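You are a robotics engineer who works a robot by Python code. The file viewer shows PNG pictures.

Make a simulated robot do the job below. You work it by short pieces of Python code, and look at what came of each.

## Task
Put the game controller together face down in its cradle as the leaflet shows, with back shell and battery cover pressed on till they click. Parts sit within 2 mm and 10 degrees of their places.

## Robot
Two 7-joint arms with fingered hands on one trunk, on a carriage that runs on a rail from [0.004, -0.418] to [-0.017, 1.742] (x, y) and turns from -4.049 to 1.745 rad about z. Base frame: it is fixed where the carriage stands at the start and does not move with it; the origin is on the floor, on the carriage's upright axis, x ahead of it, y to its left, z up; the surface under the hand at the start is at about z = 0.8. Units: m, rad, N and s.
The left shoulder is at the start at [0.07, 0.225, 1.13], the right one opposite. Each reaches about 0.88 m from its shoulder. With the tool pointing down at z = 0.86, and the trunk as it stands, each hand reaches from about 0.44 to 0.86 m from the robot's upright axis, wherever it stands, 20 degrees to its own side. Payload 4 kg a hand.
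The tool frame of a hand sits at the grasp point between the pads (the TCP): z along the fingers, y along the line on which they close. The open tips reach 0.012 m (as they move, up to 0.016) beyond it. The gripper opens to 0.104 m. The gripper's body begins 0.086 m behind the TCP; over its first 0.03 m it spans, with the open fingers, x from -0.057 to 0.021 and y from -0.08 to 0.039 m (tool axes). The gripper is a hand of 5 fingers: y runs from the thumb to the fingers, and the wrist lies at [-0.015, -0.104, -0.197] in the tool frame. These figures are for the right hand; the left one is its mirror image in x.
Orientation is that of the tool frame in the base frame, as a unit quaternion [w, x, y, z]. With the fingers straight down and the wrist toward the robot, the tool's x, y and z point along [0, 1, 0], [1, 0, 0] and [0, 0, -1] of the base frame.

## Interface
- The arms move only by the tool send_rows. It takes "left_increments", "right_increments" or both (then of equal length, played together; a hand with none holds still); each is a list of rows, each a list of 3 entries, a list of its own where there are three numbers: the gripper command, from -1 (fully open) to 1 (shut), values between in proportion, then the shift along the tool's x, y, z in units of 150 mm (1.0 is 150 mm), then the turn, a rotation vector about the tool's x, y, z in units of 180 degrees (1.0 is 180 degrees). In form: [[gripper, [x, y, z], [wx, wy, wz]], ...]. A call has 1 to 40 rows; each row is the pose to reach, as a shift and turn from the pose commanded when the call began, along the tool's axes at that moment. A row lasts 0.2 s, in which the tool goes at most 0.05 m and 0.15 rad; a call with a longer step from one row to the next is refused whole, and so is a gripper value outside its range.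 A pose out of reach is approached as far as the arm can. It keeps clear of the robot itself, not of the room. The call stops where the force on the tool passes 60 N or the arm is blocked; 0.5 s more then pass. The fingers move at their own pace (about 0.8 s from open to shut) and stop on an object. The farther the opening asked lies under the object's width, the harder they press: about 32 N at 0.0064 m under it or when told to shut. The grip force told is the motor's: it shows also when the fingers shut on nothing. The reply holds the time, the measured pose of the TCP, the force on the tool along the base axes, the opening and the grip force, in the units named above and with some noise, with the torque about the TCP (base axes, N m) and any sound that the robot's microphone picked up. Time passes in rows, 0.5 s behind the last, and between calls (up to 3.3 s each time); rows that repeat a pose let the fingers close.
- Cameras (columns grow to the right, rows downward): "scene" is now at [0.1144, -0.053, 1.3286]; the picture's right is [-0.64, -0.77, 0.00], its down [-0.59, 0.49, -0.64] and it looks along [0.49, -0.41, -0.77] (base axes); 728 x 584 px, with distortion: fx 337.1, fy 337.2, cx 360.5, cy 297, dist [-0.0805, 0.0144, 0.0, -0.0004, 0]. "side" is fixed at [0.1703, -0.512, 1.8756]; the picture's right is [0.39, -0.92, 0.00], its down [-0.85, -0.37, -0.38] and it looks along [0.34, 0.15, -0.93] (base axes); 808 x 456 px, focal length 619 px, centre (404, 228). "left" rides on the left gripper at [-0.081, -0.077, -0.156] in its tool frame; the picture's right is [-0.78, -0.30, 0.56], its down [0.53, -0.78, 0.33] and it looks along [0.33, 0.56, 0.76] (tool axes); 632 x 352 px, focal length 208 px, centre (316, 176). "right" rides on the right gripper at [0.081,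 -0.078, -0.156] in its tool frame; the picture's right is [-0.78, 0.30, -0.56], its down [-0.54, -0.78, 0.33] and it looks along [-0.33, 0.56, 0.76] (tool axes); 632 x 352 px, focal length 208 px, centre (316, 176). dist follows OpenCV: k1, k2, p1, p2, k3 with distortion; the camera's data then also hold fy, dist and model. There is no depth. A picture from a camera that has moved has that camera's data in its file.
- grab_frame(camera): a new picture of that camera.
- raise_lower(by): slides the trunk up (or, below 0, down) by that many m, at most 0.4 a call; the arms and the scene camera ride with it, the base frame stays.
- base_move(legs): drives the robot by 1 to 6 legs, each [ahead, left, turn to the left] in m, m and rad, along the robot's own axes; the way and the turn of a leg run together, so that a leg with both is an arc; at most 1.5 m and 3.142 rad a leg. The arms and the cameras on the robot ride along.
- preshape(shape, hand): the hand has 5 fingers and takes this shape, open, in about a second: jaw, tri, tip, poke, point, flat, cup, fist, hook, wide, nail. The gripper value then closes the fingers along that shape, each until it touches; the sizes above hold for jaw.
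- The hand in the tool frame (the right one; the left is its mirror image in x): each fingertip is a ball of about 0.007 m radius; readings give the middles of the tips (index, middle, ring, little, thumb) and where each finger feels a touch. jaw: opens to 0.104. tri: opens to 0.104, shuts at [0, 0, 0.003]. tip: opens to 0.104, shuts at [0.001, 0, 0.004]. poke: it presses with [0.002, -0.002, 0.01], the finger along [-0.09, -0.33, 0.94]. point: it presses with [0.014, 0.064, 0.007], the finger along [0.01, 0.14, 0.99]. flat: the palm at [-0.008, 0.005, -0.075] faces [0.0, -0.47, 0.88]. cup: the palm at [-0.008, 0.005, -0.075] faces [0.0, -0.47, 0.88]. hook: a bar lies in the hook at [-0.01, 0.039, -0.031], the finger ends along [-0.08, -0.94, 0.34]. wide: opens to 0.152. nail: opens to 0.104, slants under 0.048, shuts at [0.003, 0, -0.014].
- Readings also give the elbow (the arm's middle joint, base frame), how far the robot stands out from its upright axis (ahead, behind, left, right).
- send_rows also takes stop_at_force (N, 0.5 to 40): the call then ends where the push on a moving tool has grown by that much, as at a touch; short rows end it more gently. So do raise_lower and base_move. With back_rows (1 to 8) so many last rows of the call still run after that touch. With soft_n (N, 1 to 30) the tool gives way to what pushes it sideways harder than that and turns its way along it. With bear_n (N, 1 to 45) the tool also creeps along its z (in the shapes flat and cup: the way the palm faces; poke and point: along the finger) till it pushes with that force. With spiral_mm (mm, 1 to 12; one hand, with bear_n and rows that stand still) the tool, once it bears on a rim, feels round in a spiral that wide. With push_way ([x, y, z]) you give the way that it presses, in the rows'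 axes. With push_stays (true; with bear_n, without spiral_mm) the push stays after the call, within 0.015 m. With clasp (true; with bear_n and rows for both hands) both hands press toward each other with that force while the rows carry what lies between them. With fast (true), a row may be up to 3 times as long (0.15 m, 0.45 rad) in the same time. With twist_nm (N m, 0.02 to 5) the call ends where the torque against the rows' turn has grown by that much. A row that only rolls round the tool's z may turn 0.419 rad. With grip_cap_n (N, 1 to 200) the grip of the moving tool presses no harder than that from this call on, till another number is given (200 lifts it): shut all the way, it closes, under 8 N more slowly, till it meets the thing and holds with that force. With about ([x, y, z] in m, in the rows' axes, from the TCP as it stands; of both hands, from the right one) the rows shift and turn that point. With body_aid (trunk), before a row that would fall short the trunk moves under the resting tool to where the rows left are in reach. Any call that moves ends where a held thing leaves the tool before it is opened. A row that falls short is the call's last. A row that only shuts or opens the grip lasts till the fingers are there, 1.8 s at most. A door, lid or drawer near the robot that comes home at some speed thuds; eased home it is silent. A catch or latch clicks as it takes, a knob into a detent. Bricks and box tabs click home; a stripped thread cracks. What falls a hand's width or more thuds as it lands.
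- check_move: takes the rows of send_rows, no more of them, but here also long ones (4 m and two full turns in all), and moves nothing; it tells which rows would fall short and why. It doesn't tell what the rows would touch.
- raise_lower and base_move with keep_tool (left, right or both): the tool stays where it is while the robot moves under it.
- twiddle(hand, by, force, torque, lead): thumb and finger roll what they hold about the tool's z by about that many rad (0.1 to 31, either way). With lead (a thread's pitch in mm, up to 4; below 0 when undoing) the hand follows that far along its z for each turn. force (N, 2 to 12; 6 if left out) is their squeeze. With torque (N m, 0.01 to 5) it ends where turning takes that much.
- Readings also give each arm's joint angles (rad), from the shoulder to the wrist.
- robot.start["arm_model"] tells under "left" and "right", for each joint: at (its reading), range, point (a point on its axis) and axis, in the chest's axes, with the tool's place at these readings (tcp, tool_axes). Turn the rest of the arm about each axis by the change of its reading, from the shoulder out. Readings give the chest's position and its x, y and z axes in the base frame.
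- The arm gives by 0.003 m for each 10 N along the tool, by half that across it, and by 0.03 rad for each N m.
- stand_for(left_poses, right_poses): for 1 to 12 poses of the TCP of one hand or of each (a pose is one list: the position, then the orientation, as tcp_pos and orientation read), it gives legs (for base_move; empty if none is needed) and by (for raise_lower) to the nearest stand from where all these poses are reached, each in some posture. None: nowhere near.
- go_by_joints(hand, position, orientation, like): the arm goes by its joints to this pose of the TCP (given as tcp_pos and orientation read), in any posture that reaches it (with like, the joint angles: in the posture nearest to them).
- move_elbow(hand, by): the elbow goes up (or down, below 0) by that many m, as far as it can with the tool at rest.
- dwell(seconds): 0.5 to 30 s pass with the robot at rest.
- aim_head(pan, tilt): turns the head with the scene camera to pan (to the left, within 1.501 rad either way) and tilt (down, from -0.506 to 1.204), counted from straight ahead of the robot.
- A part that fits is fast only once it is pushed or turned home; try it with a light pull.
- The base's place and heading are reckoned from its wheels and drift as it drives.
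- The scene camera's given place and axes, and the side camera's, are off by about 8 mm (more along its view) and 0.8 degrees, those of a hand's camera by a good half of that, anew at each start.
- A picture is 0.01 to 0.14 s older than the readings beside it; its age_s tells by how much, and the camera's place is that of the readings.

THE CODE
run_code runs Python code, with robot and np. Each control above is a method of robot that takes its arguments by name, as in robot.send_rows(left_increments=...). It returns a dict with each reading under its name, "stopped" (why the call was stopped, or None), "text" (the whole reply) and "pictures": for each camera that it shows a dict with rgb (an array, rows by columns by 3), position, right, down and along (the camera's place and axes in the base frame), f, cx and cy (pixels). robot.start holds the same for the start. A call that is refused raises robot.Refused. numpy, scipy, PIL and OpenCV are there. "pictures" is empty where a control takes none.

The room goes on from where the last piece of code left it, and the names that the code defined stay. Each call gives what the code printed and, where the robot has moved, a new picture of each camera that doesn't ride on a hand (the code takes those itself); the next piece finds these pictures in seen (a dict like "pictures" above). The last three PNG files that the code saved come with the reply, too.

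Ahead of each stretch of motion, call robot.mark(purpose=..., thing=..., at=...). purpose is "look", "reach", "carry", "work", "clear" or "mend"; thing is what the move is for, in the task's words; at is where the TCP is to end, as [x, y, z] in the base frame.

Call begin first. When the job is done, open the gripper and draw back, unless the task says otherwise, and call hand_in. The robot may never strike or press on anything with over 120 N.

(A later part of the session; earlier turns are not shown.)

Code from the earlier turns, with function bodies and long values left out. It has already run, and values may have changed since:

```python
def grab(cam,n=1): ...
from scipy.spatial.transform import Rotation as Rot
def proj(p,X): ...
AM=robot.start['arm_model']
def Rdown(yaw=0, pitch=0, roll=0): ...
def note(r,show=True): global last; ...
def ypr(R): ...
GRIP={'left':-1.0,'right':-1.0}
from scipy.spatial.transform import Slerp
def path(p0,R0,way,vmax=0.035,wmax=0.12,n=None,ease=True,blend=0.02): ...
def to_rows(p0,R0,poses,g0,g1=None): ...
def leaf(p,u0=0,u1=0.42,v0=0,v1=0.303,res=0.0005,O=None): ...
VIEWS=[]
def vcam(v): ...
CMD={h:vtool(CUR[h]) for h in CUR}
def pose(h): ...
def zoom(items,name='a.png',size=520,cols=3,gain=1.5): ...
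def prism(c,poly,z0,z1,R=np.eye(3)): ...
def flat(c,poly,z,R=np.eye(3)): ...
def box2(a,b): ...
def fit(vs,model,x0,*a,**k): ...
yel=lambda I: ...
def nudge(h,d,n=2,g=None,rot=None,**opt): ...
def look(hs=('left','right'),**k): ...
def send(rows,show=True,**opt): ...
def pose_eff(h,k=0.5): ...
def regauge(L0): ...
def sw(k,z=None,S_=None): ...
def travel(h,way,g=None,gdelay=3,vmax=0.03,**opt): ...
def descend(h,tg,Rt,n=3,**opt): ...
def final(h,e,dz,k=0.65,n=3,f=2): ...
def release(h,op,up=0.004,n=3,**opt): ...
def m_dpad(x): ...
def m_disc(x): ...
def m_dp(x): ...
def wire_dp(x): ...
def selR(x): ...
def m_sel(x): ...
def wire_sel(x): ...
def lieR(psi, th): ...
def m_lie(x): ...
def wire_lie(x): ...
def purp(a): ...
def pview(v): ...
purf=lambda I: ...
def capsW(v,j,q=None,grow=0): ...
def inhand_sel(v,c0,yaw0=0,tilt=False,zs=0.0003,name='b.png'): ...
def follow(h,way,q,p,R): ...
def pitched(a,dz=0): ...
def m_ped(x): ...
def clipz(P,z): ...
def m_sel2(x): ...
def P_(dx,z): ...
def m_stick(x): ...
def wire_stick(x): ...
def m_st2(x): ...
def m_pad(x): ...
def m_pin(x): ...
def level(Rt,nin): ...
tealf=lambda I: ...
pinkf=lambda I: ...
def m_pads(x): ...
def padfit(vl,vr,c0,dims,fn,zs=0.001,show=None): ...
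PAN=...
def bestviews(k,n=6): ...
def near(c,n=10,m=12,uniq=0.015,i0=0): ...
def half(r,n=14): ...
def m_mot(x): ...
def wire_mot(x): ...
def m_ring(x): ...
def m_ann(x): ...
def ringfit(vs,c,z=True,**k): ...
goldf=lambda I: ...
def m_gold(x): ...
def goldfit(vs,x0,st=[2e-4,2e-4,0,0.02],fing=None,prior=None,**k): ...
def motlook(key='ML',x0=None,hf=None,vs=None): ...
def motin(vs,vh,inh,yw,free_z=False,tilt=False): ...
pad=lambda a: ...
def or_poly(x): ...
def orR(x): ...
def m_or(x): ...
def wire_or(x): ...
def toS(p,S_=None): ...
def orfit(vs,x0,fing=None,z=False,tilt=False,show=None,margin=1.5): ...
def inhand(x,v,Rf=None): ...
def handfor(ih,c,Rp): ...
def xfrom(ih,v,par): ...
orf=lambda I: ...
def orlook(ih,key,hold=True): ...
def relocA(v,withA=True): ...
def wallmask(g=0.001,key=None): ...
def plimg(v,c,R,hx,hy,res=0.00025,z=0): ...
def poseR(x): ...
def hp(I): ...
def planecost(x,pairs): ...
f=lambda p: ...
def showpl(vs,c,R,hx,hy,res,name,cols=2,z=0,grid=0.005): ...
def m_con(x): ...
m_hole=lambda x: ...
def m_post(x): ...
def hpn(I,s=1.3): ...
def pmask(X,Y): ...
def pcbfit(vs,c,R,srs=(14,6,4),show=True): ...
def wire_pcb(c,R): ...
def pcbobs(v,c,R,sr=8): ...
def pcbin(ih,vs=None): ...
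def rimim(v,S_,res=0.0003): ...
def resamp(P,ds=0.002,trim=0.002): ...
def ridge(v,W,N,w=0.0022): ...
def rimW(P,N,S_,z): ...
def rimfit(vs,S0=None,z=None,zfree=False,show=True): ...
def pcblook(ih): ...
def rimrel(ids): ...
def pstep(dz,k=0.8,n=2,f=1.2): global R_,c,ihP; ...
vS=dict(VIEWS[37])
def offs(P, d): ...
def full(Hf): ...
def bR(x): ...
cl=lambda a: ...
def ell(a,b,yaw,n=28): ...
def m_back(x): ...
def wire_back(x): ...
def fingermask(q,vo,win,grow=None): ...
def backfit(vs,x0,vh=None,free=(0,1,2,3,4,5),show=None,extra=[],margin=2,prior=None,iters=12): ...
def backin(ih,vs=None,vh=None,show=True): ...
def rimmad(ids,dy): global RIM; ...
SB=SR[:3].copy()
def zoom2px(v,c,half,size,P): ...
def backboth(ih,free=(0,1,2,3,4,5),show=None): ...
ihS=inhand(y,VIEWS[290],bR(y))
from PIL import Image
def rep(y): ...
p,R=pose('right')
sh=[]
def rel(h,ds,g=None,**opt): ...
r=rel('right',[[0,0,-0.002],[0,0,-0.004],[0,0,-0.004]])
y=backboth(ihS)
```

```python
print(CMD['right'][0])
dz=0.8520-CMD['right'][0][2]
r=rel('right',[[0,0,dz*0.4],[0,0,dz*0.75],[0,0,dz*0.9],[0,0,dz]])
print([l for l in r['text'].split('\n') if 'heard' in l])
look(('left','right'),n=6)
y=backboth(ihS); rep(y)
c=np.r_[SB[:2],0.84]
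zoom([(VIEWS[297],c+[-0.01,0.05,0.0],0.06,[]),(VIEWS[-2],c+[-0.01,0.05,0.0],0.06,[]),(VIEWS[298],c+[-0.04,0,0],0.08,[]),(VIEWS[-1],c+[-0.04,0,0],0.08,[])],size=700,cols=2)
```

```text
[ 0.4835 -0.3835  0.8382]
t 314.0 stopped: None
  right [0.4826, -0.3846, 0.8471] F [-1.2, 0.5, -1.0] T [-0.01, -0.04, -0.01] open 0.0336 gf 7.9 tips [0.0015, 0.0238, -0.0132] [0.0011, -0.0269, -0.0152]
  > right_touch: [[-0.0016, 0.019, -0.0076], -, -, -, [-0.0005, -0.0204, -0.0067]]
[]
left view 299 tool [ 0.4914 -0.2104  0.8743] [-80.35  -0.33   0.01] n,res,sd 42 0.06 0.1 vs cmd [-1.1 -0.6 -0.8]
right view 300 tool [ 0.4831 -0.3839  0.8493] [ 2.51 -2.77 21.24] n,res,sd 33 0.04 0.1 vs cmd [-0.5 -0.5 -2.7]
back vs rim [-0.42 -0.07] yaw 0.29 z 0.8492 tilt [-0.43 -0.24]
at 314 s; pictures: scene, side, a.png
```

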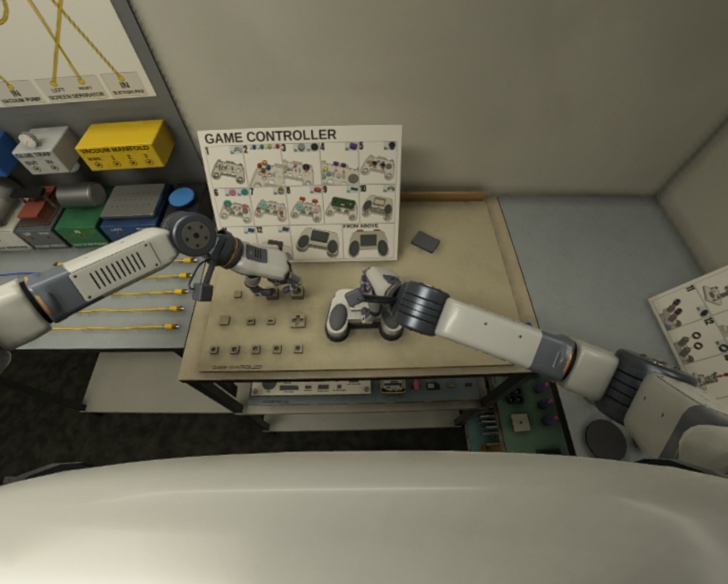

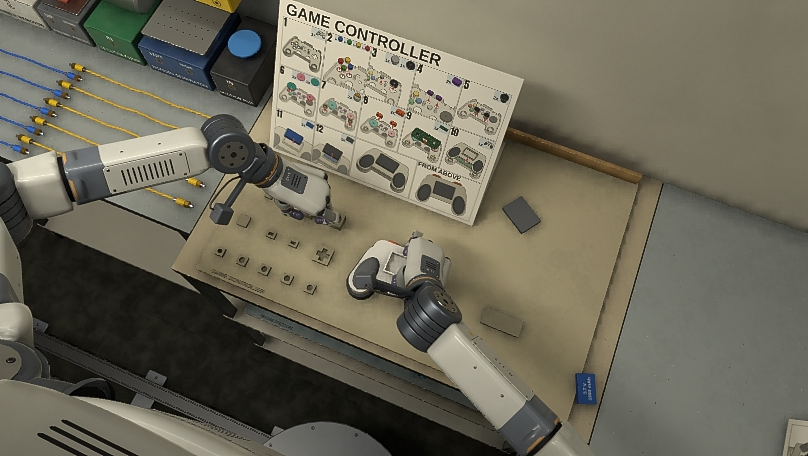

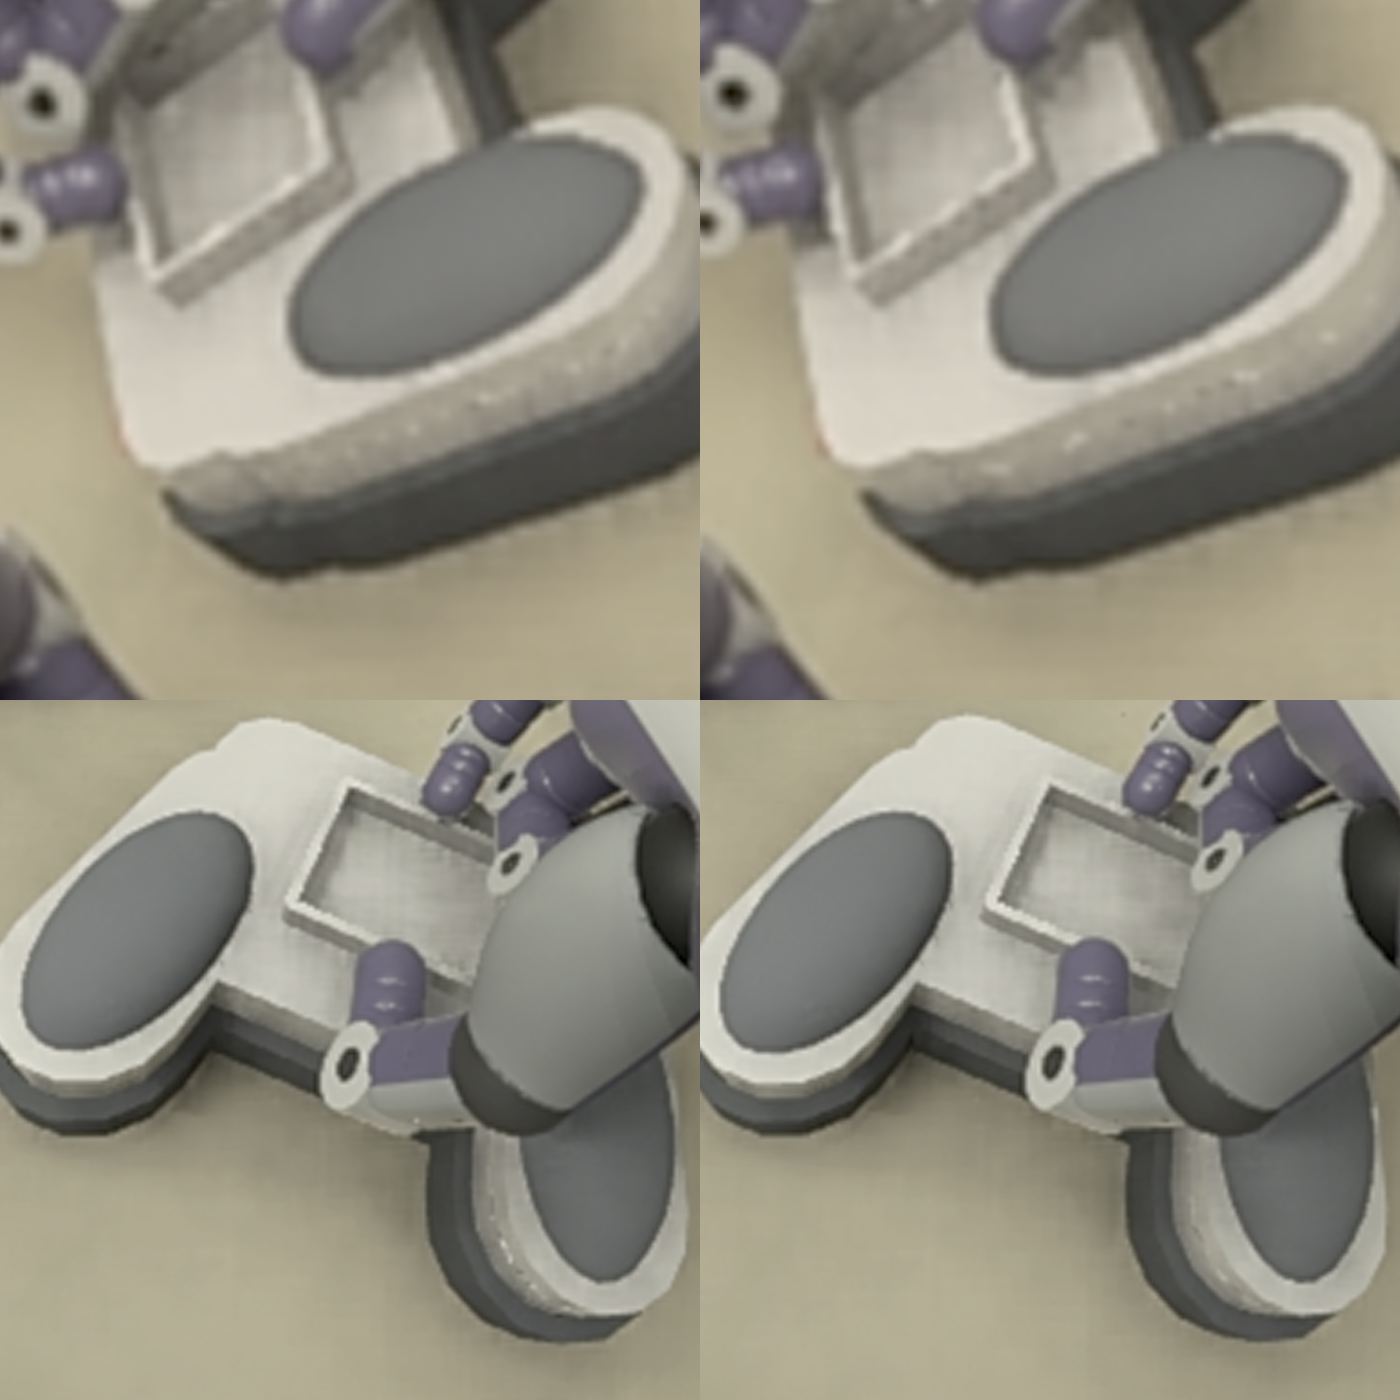

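```python
r=rel('right',[[0.0003,0.0002,0.0013],[0.0005,0.0003,0.0025],[0.0005,0.0003,0.0025]])
print([l for l in r['text'].split('\n') if 'heard' in l])
look(('left','right'),n=6)
y=backboth(ihS); rep(y)
zoom([(VIEWS[299],c+[-0.01,0.05,0.0],0.06,[]),(VIEWS[-2],c+[-0.01,0.05,0.0],0.06,[]),(VIEWS[300],c+[-0.04,0,0],0.08,[]),(VIEWS[-1],c+[-0.04,0,0],0.08,[])],size=700,cols=2)
```

```text
t 314.7 stopped: None
  right [0.4826, -0.3833, 0.8524] F [-0.4, -0.5, -1.8] T [0.0, -0.02, -0.01] open 0.0333 gf 7.8 tips [0.0015, 0.0238, -0.0132] [0.0011, -0.0269, -0.0152]
  > right_touch: [[-0.0009, 0.0195, -0.0074], -, -, -, [-0.0013, -0.0213, -0.0077]]
[]
left view 301 tool [ 0.4915 -0.2103  0.8741] [-80.35  -0.33   0.01] n,res,sd 43 0.06 0.1 vs cmd [-1.  -0.5 -1. ]
right view 302 tool [ 0.4835 -0.3828  0.8532] [ 2.54 -2.79 21.31] n,res,sd 33 0.03 0.1 vs cmd [-0.6  0.3 -1.3]
back vs rim [-0.01  0.9 ] yaw 0.29 z 0.8531 tilt [-1.59  0.12]
at 315 s; pictures: scene, side, a.png
```

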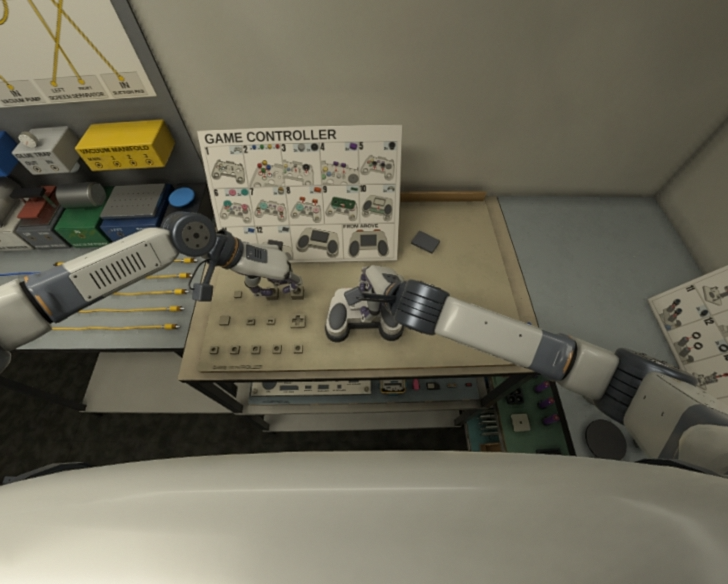

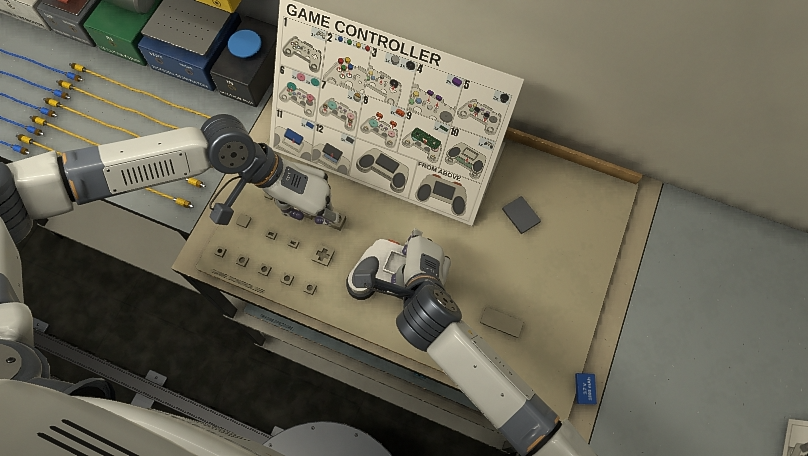

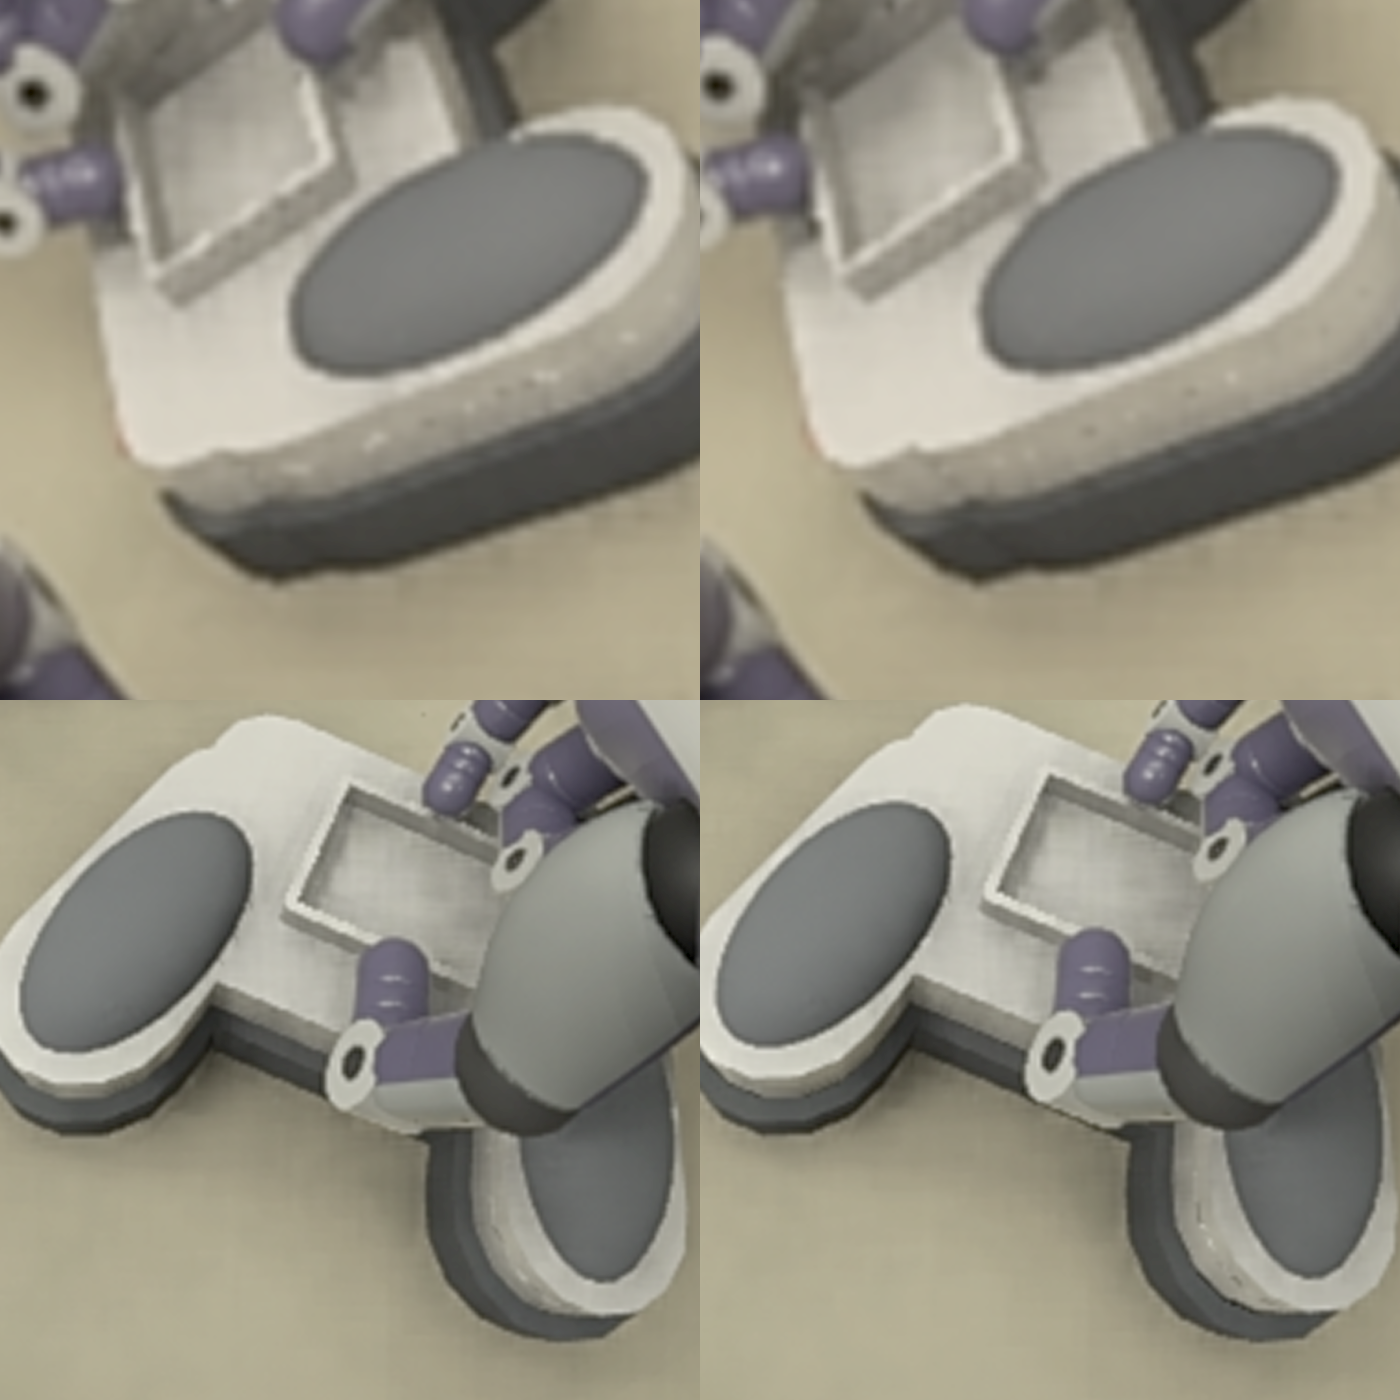

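```python
r=rel('right',[[0,-0.0004,-0.003],[0,-0.0006,-0.0055],[0,-0.0006,-0.007]])
look(('left','right'),n=6)
y=backboth(ihS); rep(y)
s=grab('side',6); vS2=dict(vS); print(vS.keys())
im=s['rgb'][350:430,550:630]; Image.fromarray(im).resize((880,880),Image.BICUBIC).save('a.png')
```

```text
t 315.5 stopped: None
  right [0.4824, -0.3841, 0.8485] F [-0.3, -0.9, 5.0] T [-0.03, 0.02, 0.0] open 0.0338 gf 8.1 tips [0.0015, 0.0238, -0.0132] [0.0011, -0.0269, -0.0152]
  > right_touch: [[-0.0006, 0.0179, -0.0083], -, -, -, [-0.0008, -0.021, -0.0081]]
left view 303 tool [ 0.491  -0.2105  0.8744] [-80.35  -0.33   0.03] n,res,sd 45 0.08 0.1 vs cmd [-1.5 -0.7 -0.7]
right view 304 tool [ 0.4835 -0.3837  0.8488] [ 2.51 -2.94 21.32] n,res,sd 33 0.04 0.1 vs cmd [-0.6 -0.   1.3]
back vs rim [-0.13  0.09] yaw 0.24 z 0.8489 tilt [-0.34  0.01]
dict_keys(['c', 'p', 'epoch', 'obs', 't', 'R'])
at 316 s; pictures: scene, side, a.png
```

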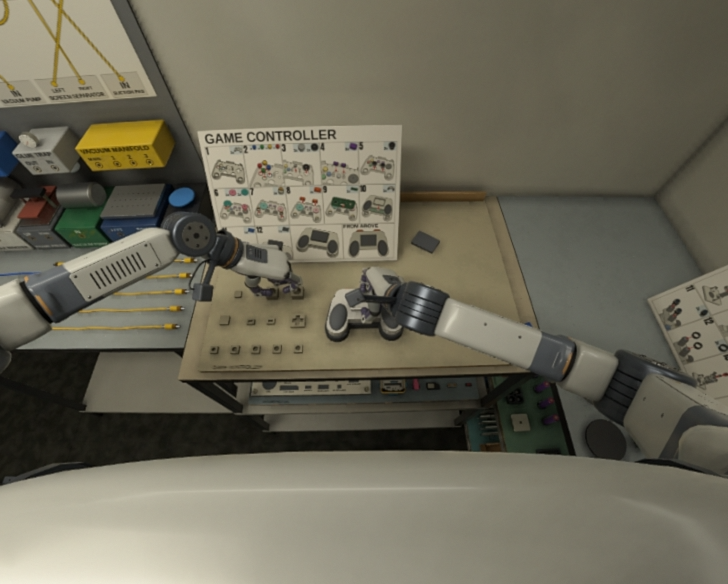

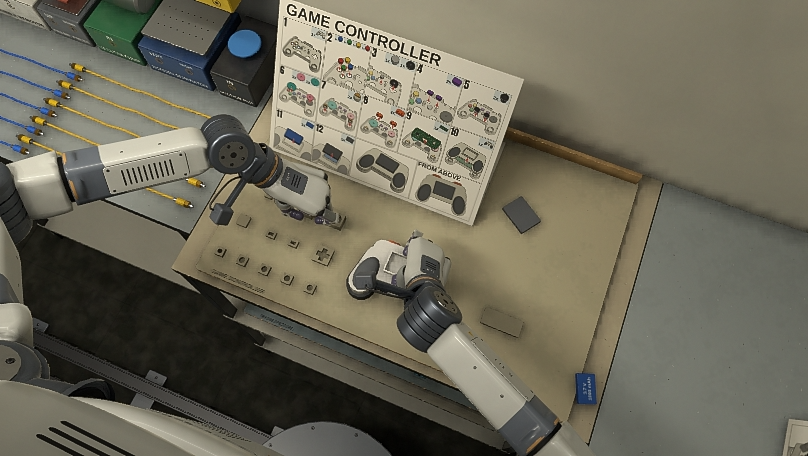

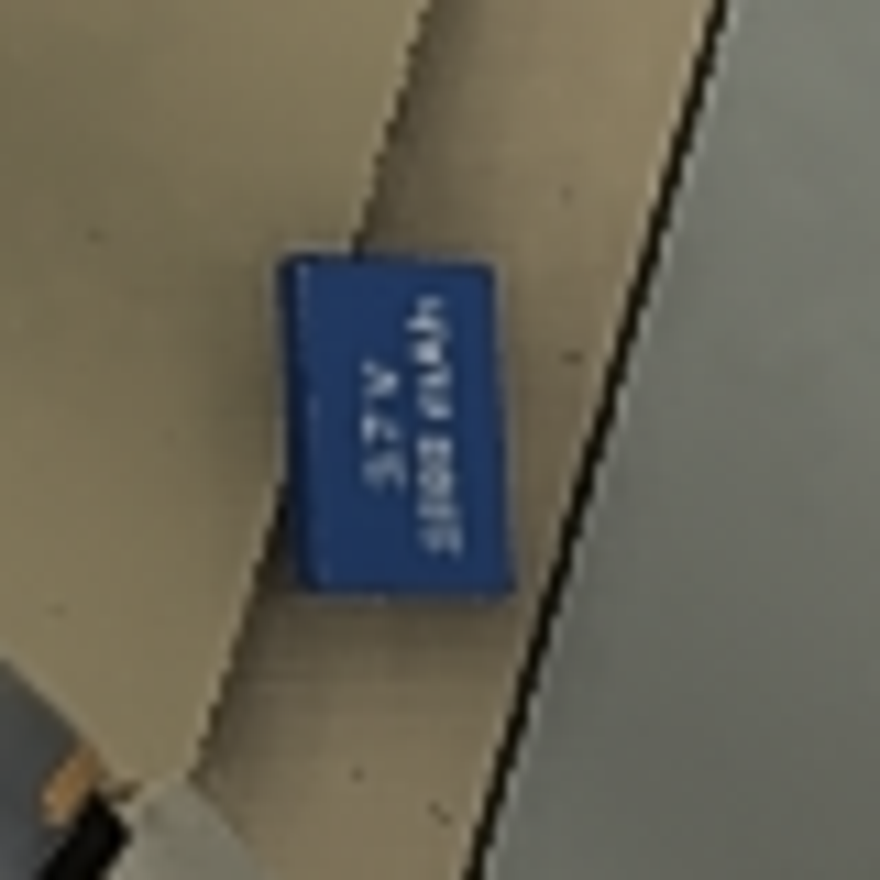

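```python
yB=y.copy()
vS2['p']=dict(s); 
cb=np.array([0.42,-0.755,0.812])
cand=[]
for i,w in enumerate(VIEWS):
    if 't' not in w: continue
    try: q=vcam(w)
    except: continue
    d=(cb-q['position'])@q['along']
    if d<0.03: continue
    uv=proj(q,cb)[0]; H,W=q['rgb'].shape[:2]
    if 10<uv[0]<W-10 and 10<uv[1]<H-10:
        px=q['rgb'][int(uv[1])-6:int(uv[1])+7,int(uv[0])-6:int(uv[0])+7].astype(float)
        bl=np.mean(px[...,2]>px[...,0]*1.6+8)
        if bl>0.1: cand.append((round(q['f']/d/1000,2),i,w['c'],round(bl,2)))
print(sorted(cand)[::-1][:25])
ims=[]
for k in (11,12):
    bv=bestviews(k,3); u0,u1,v0,v1=PAN[k]
    ims.append(np.hstack([leaf(vcam(VIEWS[i]),u0,u1,v0,v1,0.00018) for i in bv]))
w=min(a.shape[1] for a in ims); Image.fromarray(np.vstack([a[:,:w] for a in ims])).save('b.png')
top=[i for _,i,_,_ in sorted(cand)[::-1][:5]]
zoom([(vS2,cb,0.05,[])]+[(VIEWS[i],cb,0.05,[]) for i in top],size=500,cols=3)
```

```text
[(np.float64(0.99), 285, 'right', np.float64(0.11)), (np.float64(0.71), 8, 'right', np.float64(0.53)), (np.float64(0.59), 37, 'side', np.float64(0.72)), (np.float64(0.59), 19, 'side', np.float64(0.72)), (np.float64(0.59), 0, 'side', np.float64(0.72)), (np.float64(0.58), 201, 'left', np.float64(0.35)), (np.float64(0.54), 168, 'left', np.float64(0.35)), (np.float64(0.53), 170, 'left', np.float64(0.3)), (np.float64(0.53), 166, 'left', np.float64(0.36)), (np.float64(0.53), 158, 'left', np.float64(0.3)), (np.float64(0.53), 128, 'left', np.float64(0.31)), (np.float64(0.53), 126, 'left', np.float64(0.31)), (np.float64(0.53), 124, 'left', np.float64(0.3)), (np.float64(0.53), 122, 'left', np.float64(0.31)), (np.float64(0.53), 6, 'right', np.float64(0.66)), (np.float64(0.52), 160, 'left', np.float64(0.3)), (np.float64(0.52), 150, 'left', np.float64(0.33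)), (np.float64(0.52), 144, 'left', np.float64(0.28)), (np.float64(0.52), 142, 'left', np.float64(0.28)), (np.float64(0.52), 56, 'left', np.float64(0.27)), (np.float64(0.51), 156, 'left', np.float64(0.33)), (np.float64(0.51), 148, 'left', np.float64(0.33)), (np.float64(0.51), 146, 'left', np.float64(0.33)), (np.float64(0.51), 140, 'left', np.float64(0.32)), (np.float64(0.47), 4, 'scene', np.float64(0.67))]
at 316 s; pictures: b.png, a.png
```

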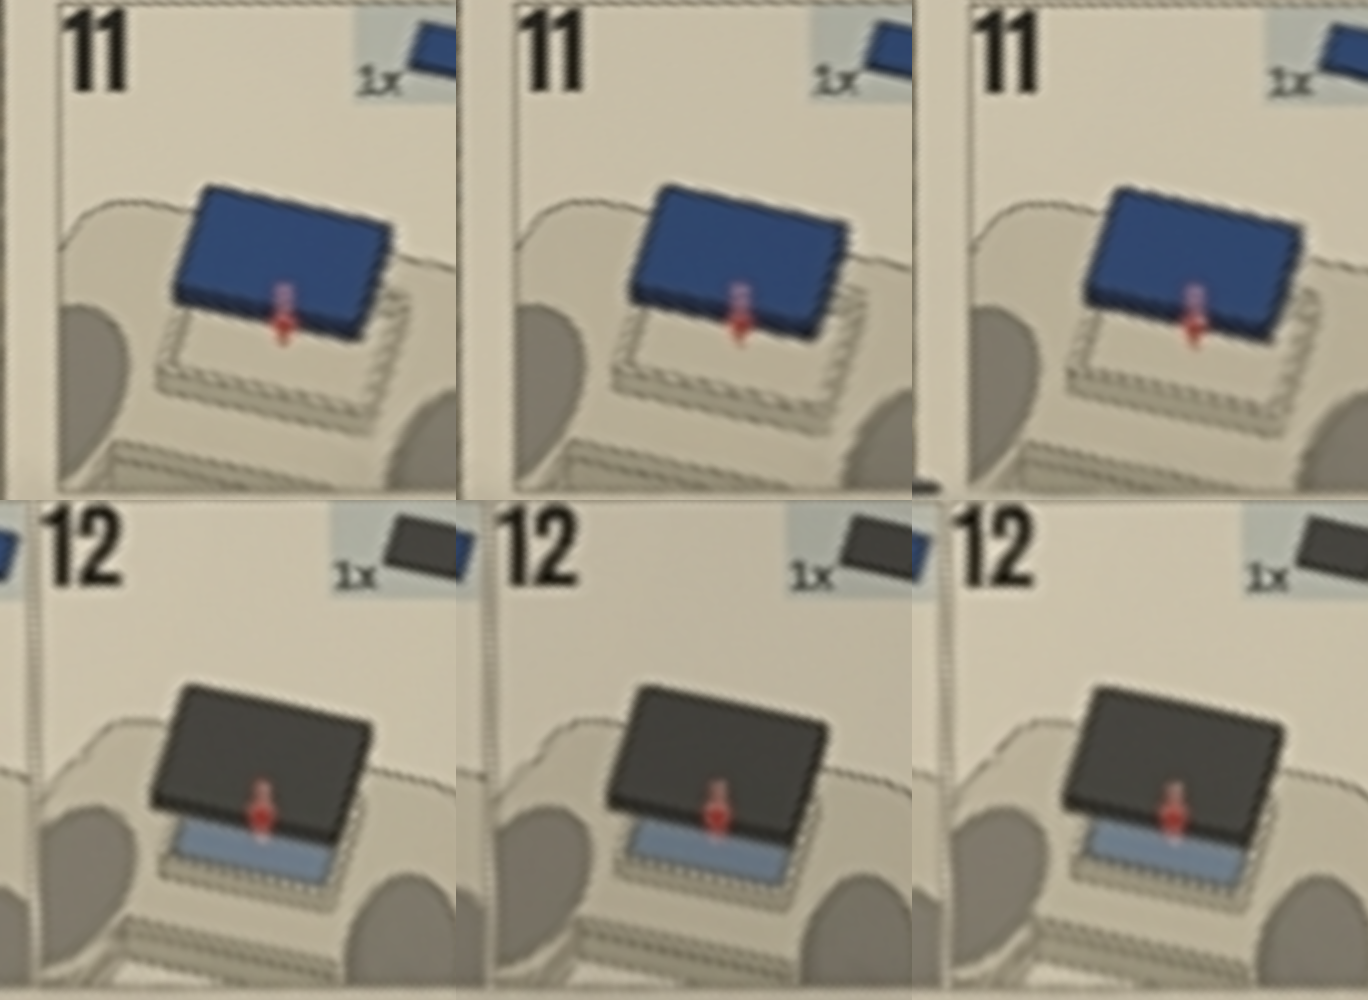

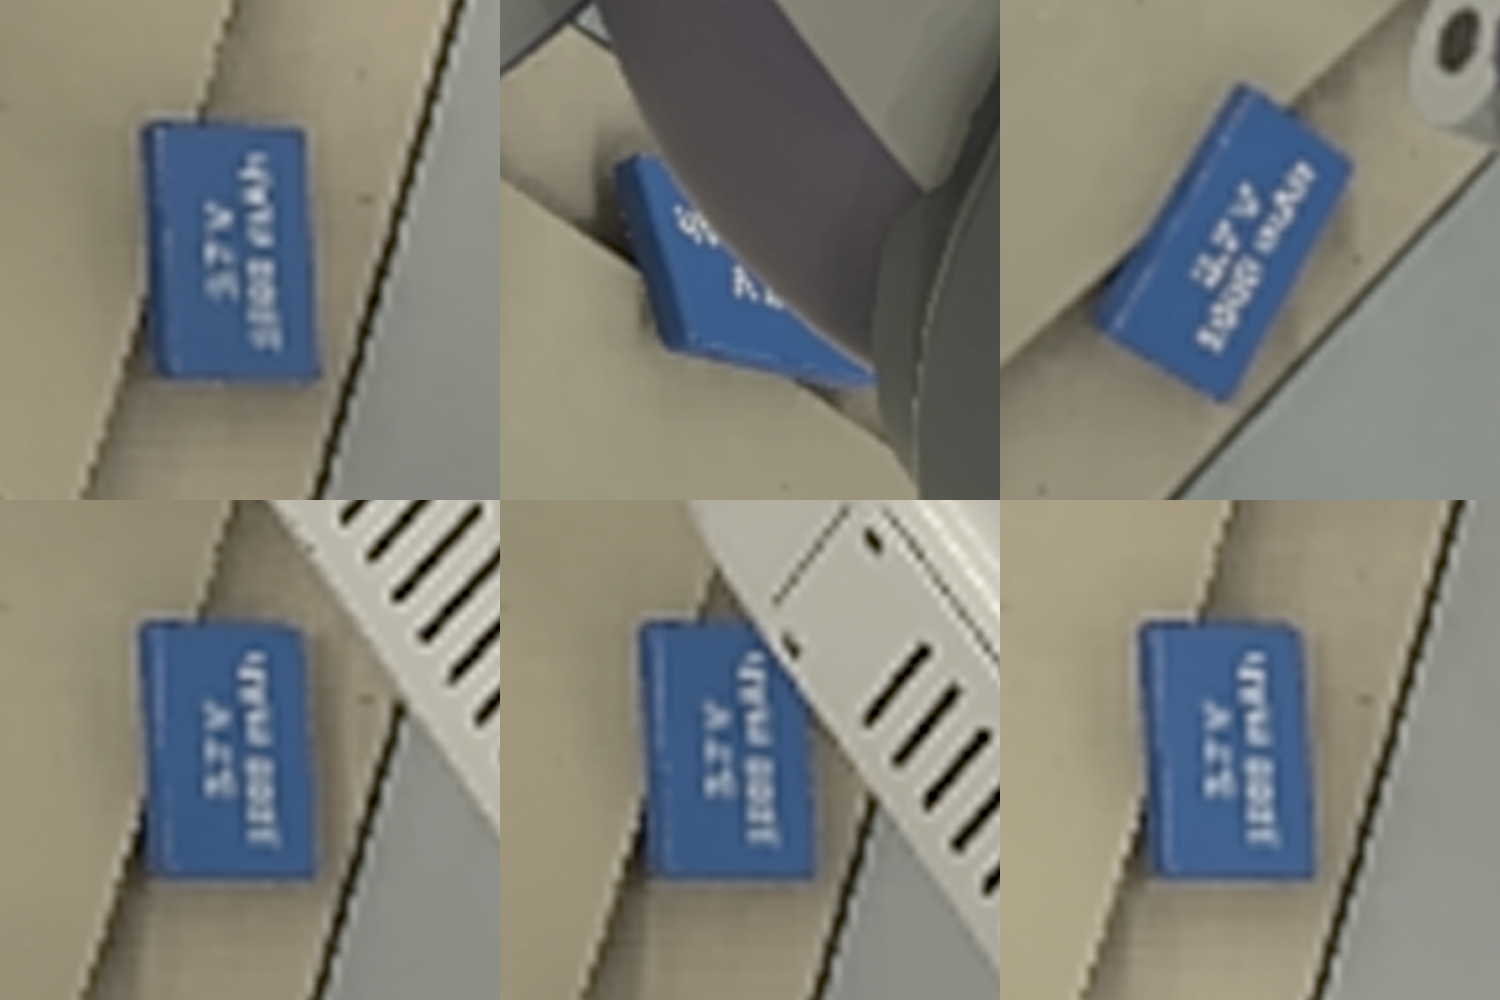

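```python
def m_box(x):
    R=bR(x); c=x[:3]; a,b,h=x[6:9]
    return [prism(c,box2(a,b),-h,0,R),flat(c,box2(a,b),0,R)]
def wire_box(x):
    R=bR(x); c=x[:3]; a,b,h=x[6:9]; T=flat(c,box2(a,b),0,R); B=flat(c,box2(a,b),-h,R)
    return [(np.vstack([T,T[:1]]),(255,255,0)),(np.vstack([B,B[:1]]),(255,0,0))]
xb=np.array([0.42,-0.755,0.815,np.radians(109),0.25,0.0,0.034,0.050,0.008])
st_=[2e-4,2e-4,2e-4,0.005,0.01,0.01,0,0,0]
for v in (vS2,VIEWS[8],VIEWS[6],VIEWS[0]):
    sh=[]; z=fit([v],m_box,xb,[2e-4,2e-4,0,0.005,0.01,0.01,0,0,0],margin=3,iters=20,show=sh)
sh=[]; xb=fit([vS2,VIEWS[8],VIEWS[6],VIEWS[0],VIEWS[201],VIEWS[168]],m_box,xb,st_,margin=3,iters=20,show=sh)
zoom([(v,cb,0.05,wire_box(xb)) for v in (vS2,VIEWS[8],VIEWS[6],VIEWS[285],VIEWS[201],VIEWS[4])],size=500,cols=3)
```

```text
fit [0.41825, -0.75257, 0.815, 1.94259, 0.33401, 0.00854, 0.034, 0.05, 0.008] sd [0.1, 0.07, 0.0, 3.6, 8.14, 9.19, 0.0, 0.0, 0.0] rms [np.float64(6.3)]
fit [0.41831, -0.75275, 0.815, 1.99667, 0.37189, -0.03905, 0.034, 0.05, 0.008] sd [0.08, 0.07, 0.0, 4.57, 6.58, 8.43, 0.0, 0.0, 0.0] rms [np.float64(6.7)]
fit [0.41799, -0.75229, 0.815, 1.9605, 0.22928, 0.05154, 0.034, 0.05, 0.008] sd [0.12, 0.14, 0.0, 4.35, 16.47, 10.96, 0.0, 0.0, 0.0] rms [np.float64(6.6)]
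fit [0.41788, -0.75238, 0.815, 1.97792, 0.31337, -0.16282, 0.034, 0.05, 0.008] sd [0.08, 0.06, 0.0, 3.23, 6.67, 7.0, 0.0, 0.0, 0.0] rms [np.float64(6.7)]
fit [0.41844, -0.75234, 0.81393, 1.94106, 0.29974, 0.02735, 0.034, 0.05, 0.008] sd [0.04, 0.04, 0.06, 1.64, 2.8, 2.29, 0.0, 0.0, 0.0] rms [np.float64(6.2), np.float64(6.8), np.float64(6.8), np.float64(6.8), np.float64(5.1), np.float64(5.7)]
at 316 s; pictures: a.png
```

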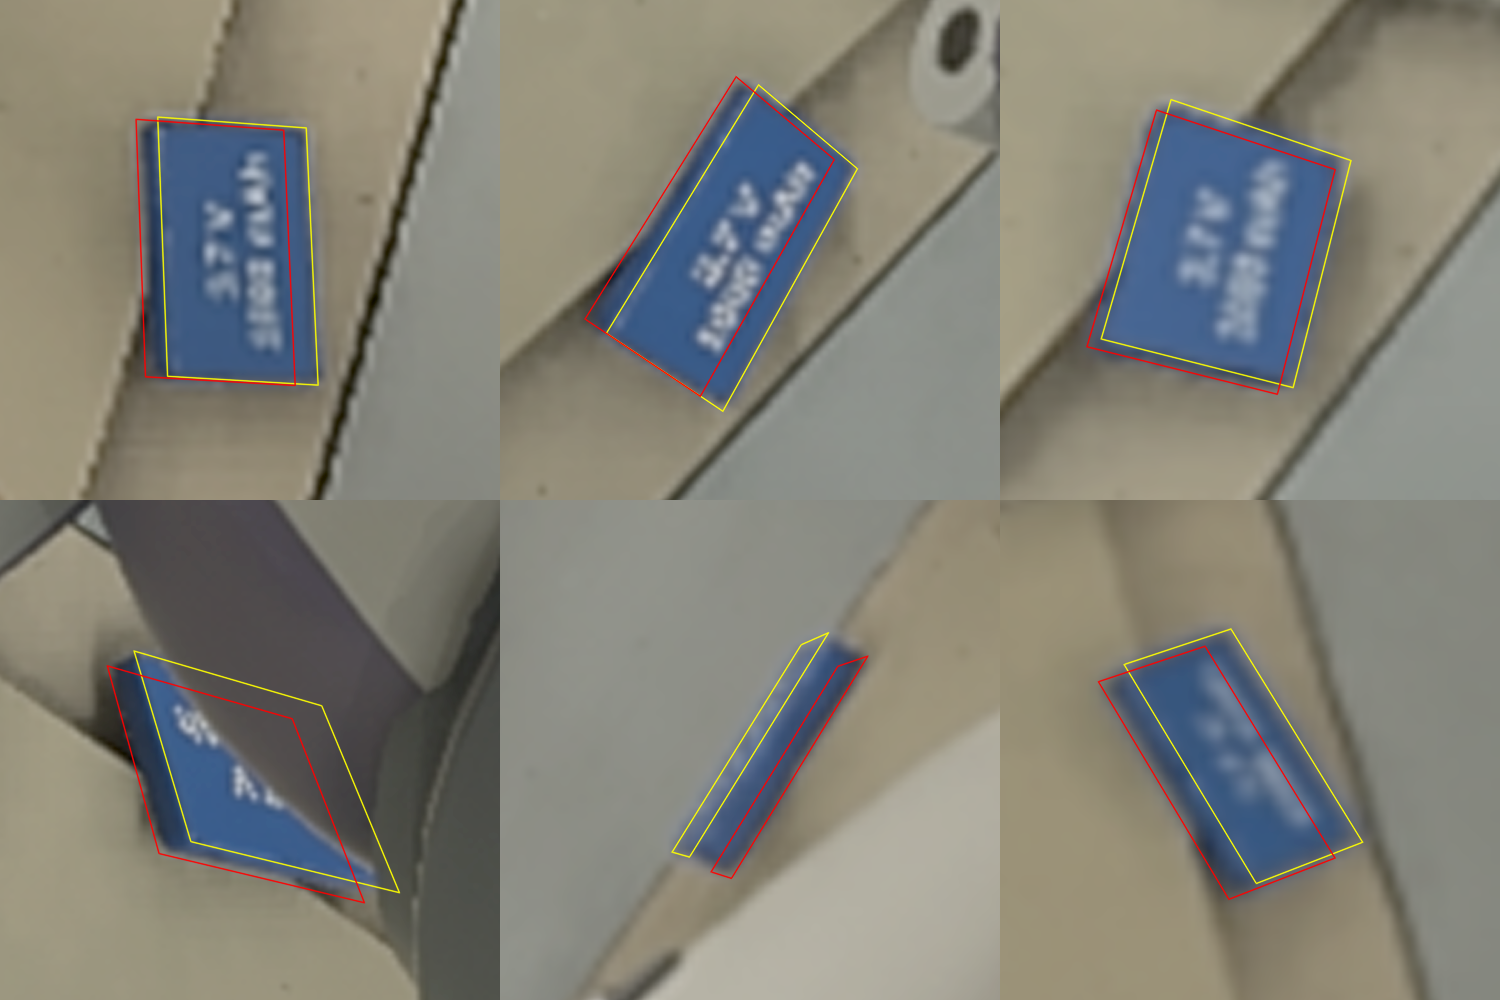

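```python
st_=[2e-4,2e-4,2e-4,0.005,0.01,0.01,2e-4,2e-4,2e-4]
xb=fit([vS2,VIEWS[8],VIEWS[6],VIEWS[0],VIEWS[201],VIEWS[168],VIEWS[19],VIEWS[37]],m_box,xb,st_,margin=3,iters=25)
Rb=bR(xb); print(np.degrees(xb[3:6])); print(flat(xb[:3],box2(*xb[6:8]),-xb[8],Rb))
q0=np.array(last['right_joint angles']); p,R=pose('right'); chest=np.array(last['chest position'])
print(AM['right']['range'])
for name,Rin_ in (('fw',Rdown(0,0,17.5)),('fw8',Rdown(0,0,8)),('fw0',Rdown(0,0,0)),('bw',Rdown(180,0,17.5))):
  for frac in (1,0.5,0):
    xx=xb.copy(); xx[4:6]*=frac; Rt=bR(xx)@Rin_; pt=xb[:3]-Rt@np.array([-0.001,-0.0013,-0.0096])
    mid=Slerp([0,1],Rot.from_matrix([R,Rt]))(0.5).as_matrix()
    q,we,worst,mg,P=follow('right',[(p+[0,0,0.04],R),((p+pt)/2+[0,0,0.07],mid),(pt+[0,0,0.04],Rt),(pt,Rt)],q0,p,R)
    print(name,frac,ypr(Rt).round(1),'err',round(we,4),'worst',round(worst,2),mg.round(2),'elbow',P[3].round(3),'wrist',P[5].round(3))
```

```text
fit [0.41822, -0.75208, 0.81405, 1.95411, 0.23167, -0.00134, 0.03271, 0.04938, 0.00686] sd [0.04, 0.03, 0.07, 1.42, 3.04, 2.26, 0.06, 0.06, 0.09] rms [np.float64(6.0), np.float64(6.5), np.float64(6.8), np.float64(6.5), np.float64(5.1), np.float64(5.6), np.float64(7.8), np.float64(6.3)]
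[111.9624  13.2738  -0.0768]
[[ 0.3892 -0.7447  0.8087]
 [ 0.435  -0.7268  0.813 ]
 [ 0.4472 -0.7563  0.8061]
 [ 0.4015 -0.7742  0.8018]]
[[-1.15192, 2.96706], [-0.40143, 2.56563], [-2.56563, 2.56563], [0.03491, 2.51327], [-2.86234, 2.86234], [-2.00713, 2.00713], [-3.00197, 3.00197]]
fw 1 [112.5 -12.3  12.4] err 0.0 worst 0.33 [1.87 1.23 1.48 0.85 0.93 0.34 0.95] elbow [ 0.241 -0.842  1.123] wrist [ 0.521 -0.86   0.968]
fw 0.5 [112.1  -6.1  15. ] err 0.0 worst 0.4 [1.89 1.26 1.42 0.95 0.97 0.41 1.07] elbow [ 0.239 -0.849  1.132] wrist [ 0.521 -0.841  0.98 ]
fw 0 [112.    0.   17.5] err 0.0 worst 0.45 [1.93 1.28 1.35 1.04 1.03 0.47 1.18] elbow [ 0.241 -0.854  1.14 ] wrist [ 0.521 -0.822  0.989]
fw8 1 [112.5 -12.3   2.9] err 0.0 worst 0.41 [1.72 1.29 1.69 0.98 0.95 0.42 0.89] elbow [ 0.206 -0.858  1.116] wrist [ 0.494 -0.873  0.975]
fw8 0.5 [112.1  -6.1   5.5] err 0.0 worst 0.48 [1.74 1.32 1.61 1.09 1.   0.5  1.  ] elbow [ 0.205 -0.866  1.126] wrist [ 0.494 -0.853  0.987]
fw8 0 [112.   0.   8.] err 0.0 worst 0.54 [1.79 1.35 1.52 1.17 1.06 0.56 1.12] elbow [ 0.207 -0.871  1.137] wrist [ 0.494 -0.833  0.998]
fw0 1 [112.5 -12.3  -5.1] err 0.0 worst 0.46 [1.57 1.3  1.89 1.07 0.98 0.47 0.83] elbow [ 0.177 -0.863  1.105] wrist [ 0.469 -0.883  0.976]
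fw0 0.5 [112.1  -6.1  -2.5] err 0.0 worst 0.52 [1.59 1.35 1.81 1.17 1.04 0.55 0.93] elbow [ 0.175 -0.872  1.117] wrist [ 0.47  -0.864  0.99 ]
fw0 0 [112.   0.   0.] err 0.0 worst 0.53 [1.64 1.39 1.71 1.22 1.09 0.63 1.05] elbow [ 0.178 -0.88   1.13 ] wrist [ 0.47  -0.842  1.002]
bw 1 [-67.5  12.3  22.6] err 0.0 worst 0.32 [0.83 0.79 2.47 0.56 2.8  0.82 1.54] elbow [-0.006 -0.735  0.996] wrist [ 0.315 -0.725  1.   ]
bw 0.5 [-67.9   6.1  20. ] err 0.0 worst 0.31 [0.84 0.72 2.48 0.55 2.75 0.8  1.57] elbow [-0.006 -0.711  0.987] wrist [ 0.315 -0.703  0.996]
bw 0 [-68.    0.   17.5] err 0.0 worst 0.31 [0.85 0.66 2.51 0.56 2.58 0.8  1.58] elbow [-0.005 -0.693  0.981] wrist [ 0.315 -0.683  0.989]
at 316 s; pictures: none, as the robot has not moved
```

```python
p,R=pose('right')
robot.mark(purpose='clear',thing='back shell',at=[float(a) for a in p+[0,0,0.006]])
r=release('right',0.041,up=0.006,n=3)
RinB=Rdown(0,0,17.5); TOP=np.array([-0.001,-0.0013,-0.0096])
Rt=bR(xb)@RinB; pt=xb[:3]-Rt@TOP; nb=bR(xb)[:,2]
robot.mark(purpose='reach',thing='battery',at=[float(a) for a in pt])
p,R=pose_eff('right'); sl=Slerp([0,1],Rot.from_matrix([R,Rt]))
way=[(p+[0,0,0.03],R),(p*0.75+pt*0.25+[0,0,0.065],sl(0.25).as_matrix()),(p*0.15+pt*0.85+[0,0,0.055],sl(0.9).as_matrix()),(pt+nb*0.022,Rt)]
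rr=to_rows(p,R,path(p,R,way,vmax=0.035,wmax=0.13),GRIP['right']); print(len(rr)); print(robot.check_move(right_increments=rr)['text'])
```

```text
t 317.5 stopped: None
  right [0.4831, -0.3819, 0.8514] F [-0.3, -0.4, -0.9] T [0.02, -0.01, 0.01] open 0.0404 gf 0.0 tips [0.0012, 0.0274, -0.013] [0.002, -0.0291, -0.0148]
19
every row is in reach
right fingertips at the last pose, as now bent (base frame): [[0.407, -0.733, 0.844], [0.436, -0.761, 0.868], [0.454, -0.758, 0.872], [0.466, -0.755, 0.875], [0.427, -0.785, 0.834]]
at 317 s; pictures: scene, side
```

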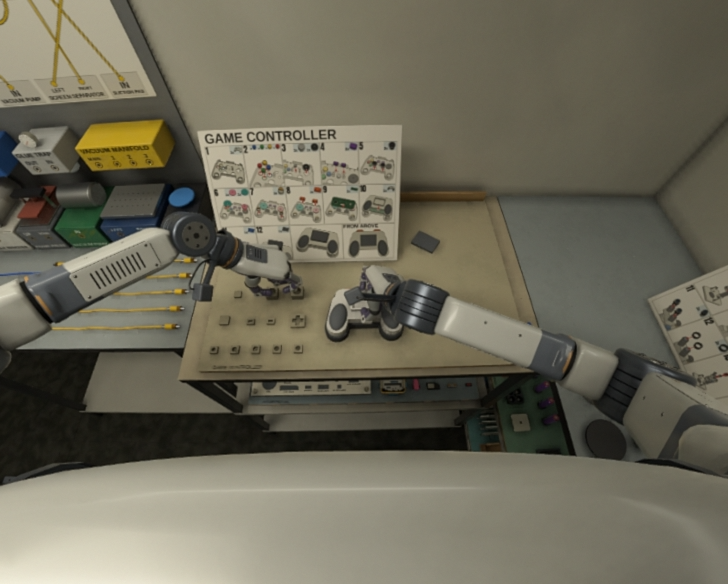

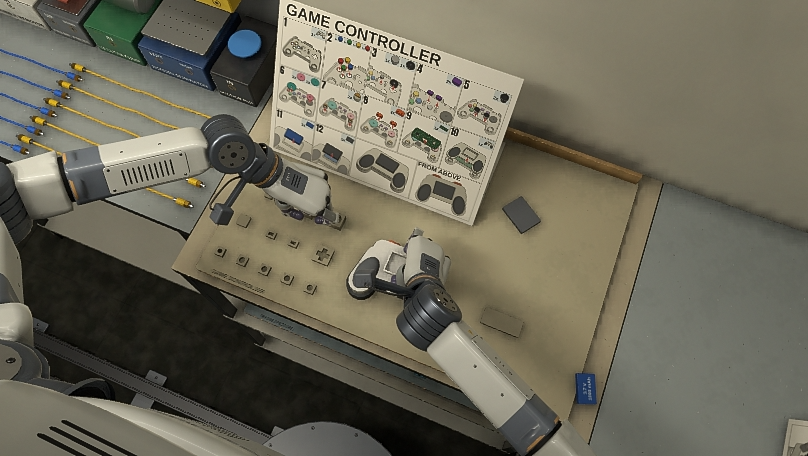

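```python
r=send({'right_increments':rr})
look(('left','right'),n=6)
zoom([(VIEWS[-1],xb[:3],0.05,wire_box(xb)),(VIEWS[-2],np.r_[SB[:2],0.85],0.07,[])],size=700,cols=2)
Image.fromarray(VIEWS[-1]['p']['rgb']).resize((1264,704),Image.LANCZOS).save('b.png')
```

```text
t 321.8 stopped: None
  right [0.4126, -0.7561, 0.8254] F [0.4, -0.8, 0.2] T [0.0, 0.01, -0.01] open 0.0404 gf 0.1 tips [0.0012, 0.0274, -0.013] [0.0013, -0.0284, -0.0151]
left view 305 tool [ 0.4912 -0.2104  0.8738] [-80.35  -0.32   0.03] n,res,sd 46 0.07 0.1 vs cmd [-1.3 -0.6 -1.3]
right view 306 tool [ 0.4127 -0.7552  0.8261] [112.57 -12.39  12.7 ] n,res,sd 41 0.08 0.42 vs cmd [-1.5  0.6 -1.4]
at 322 s; pictures: scene, side, a.png, b.png
```

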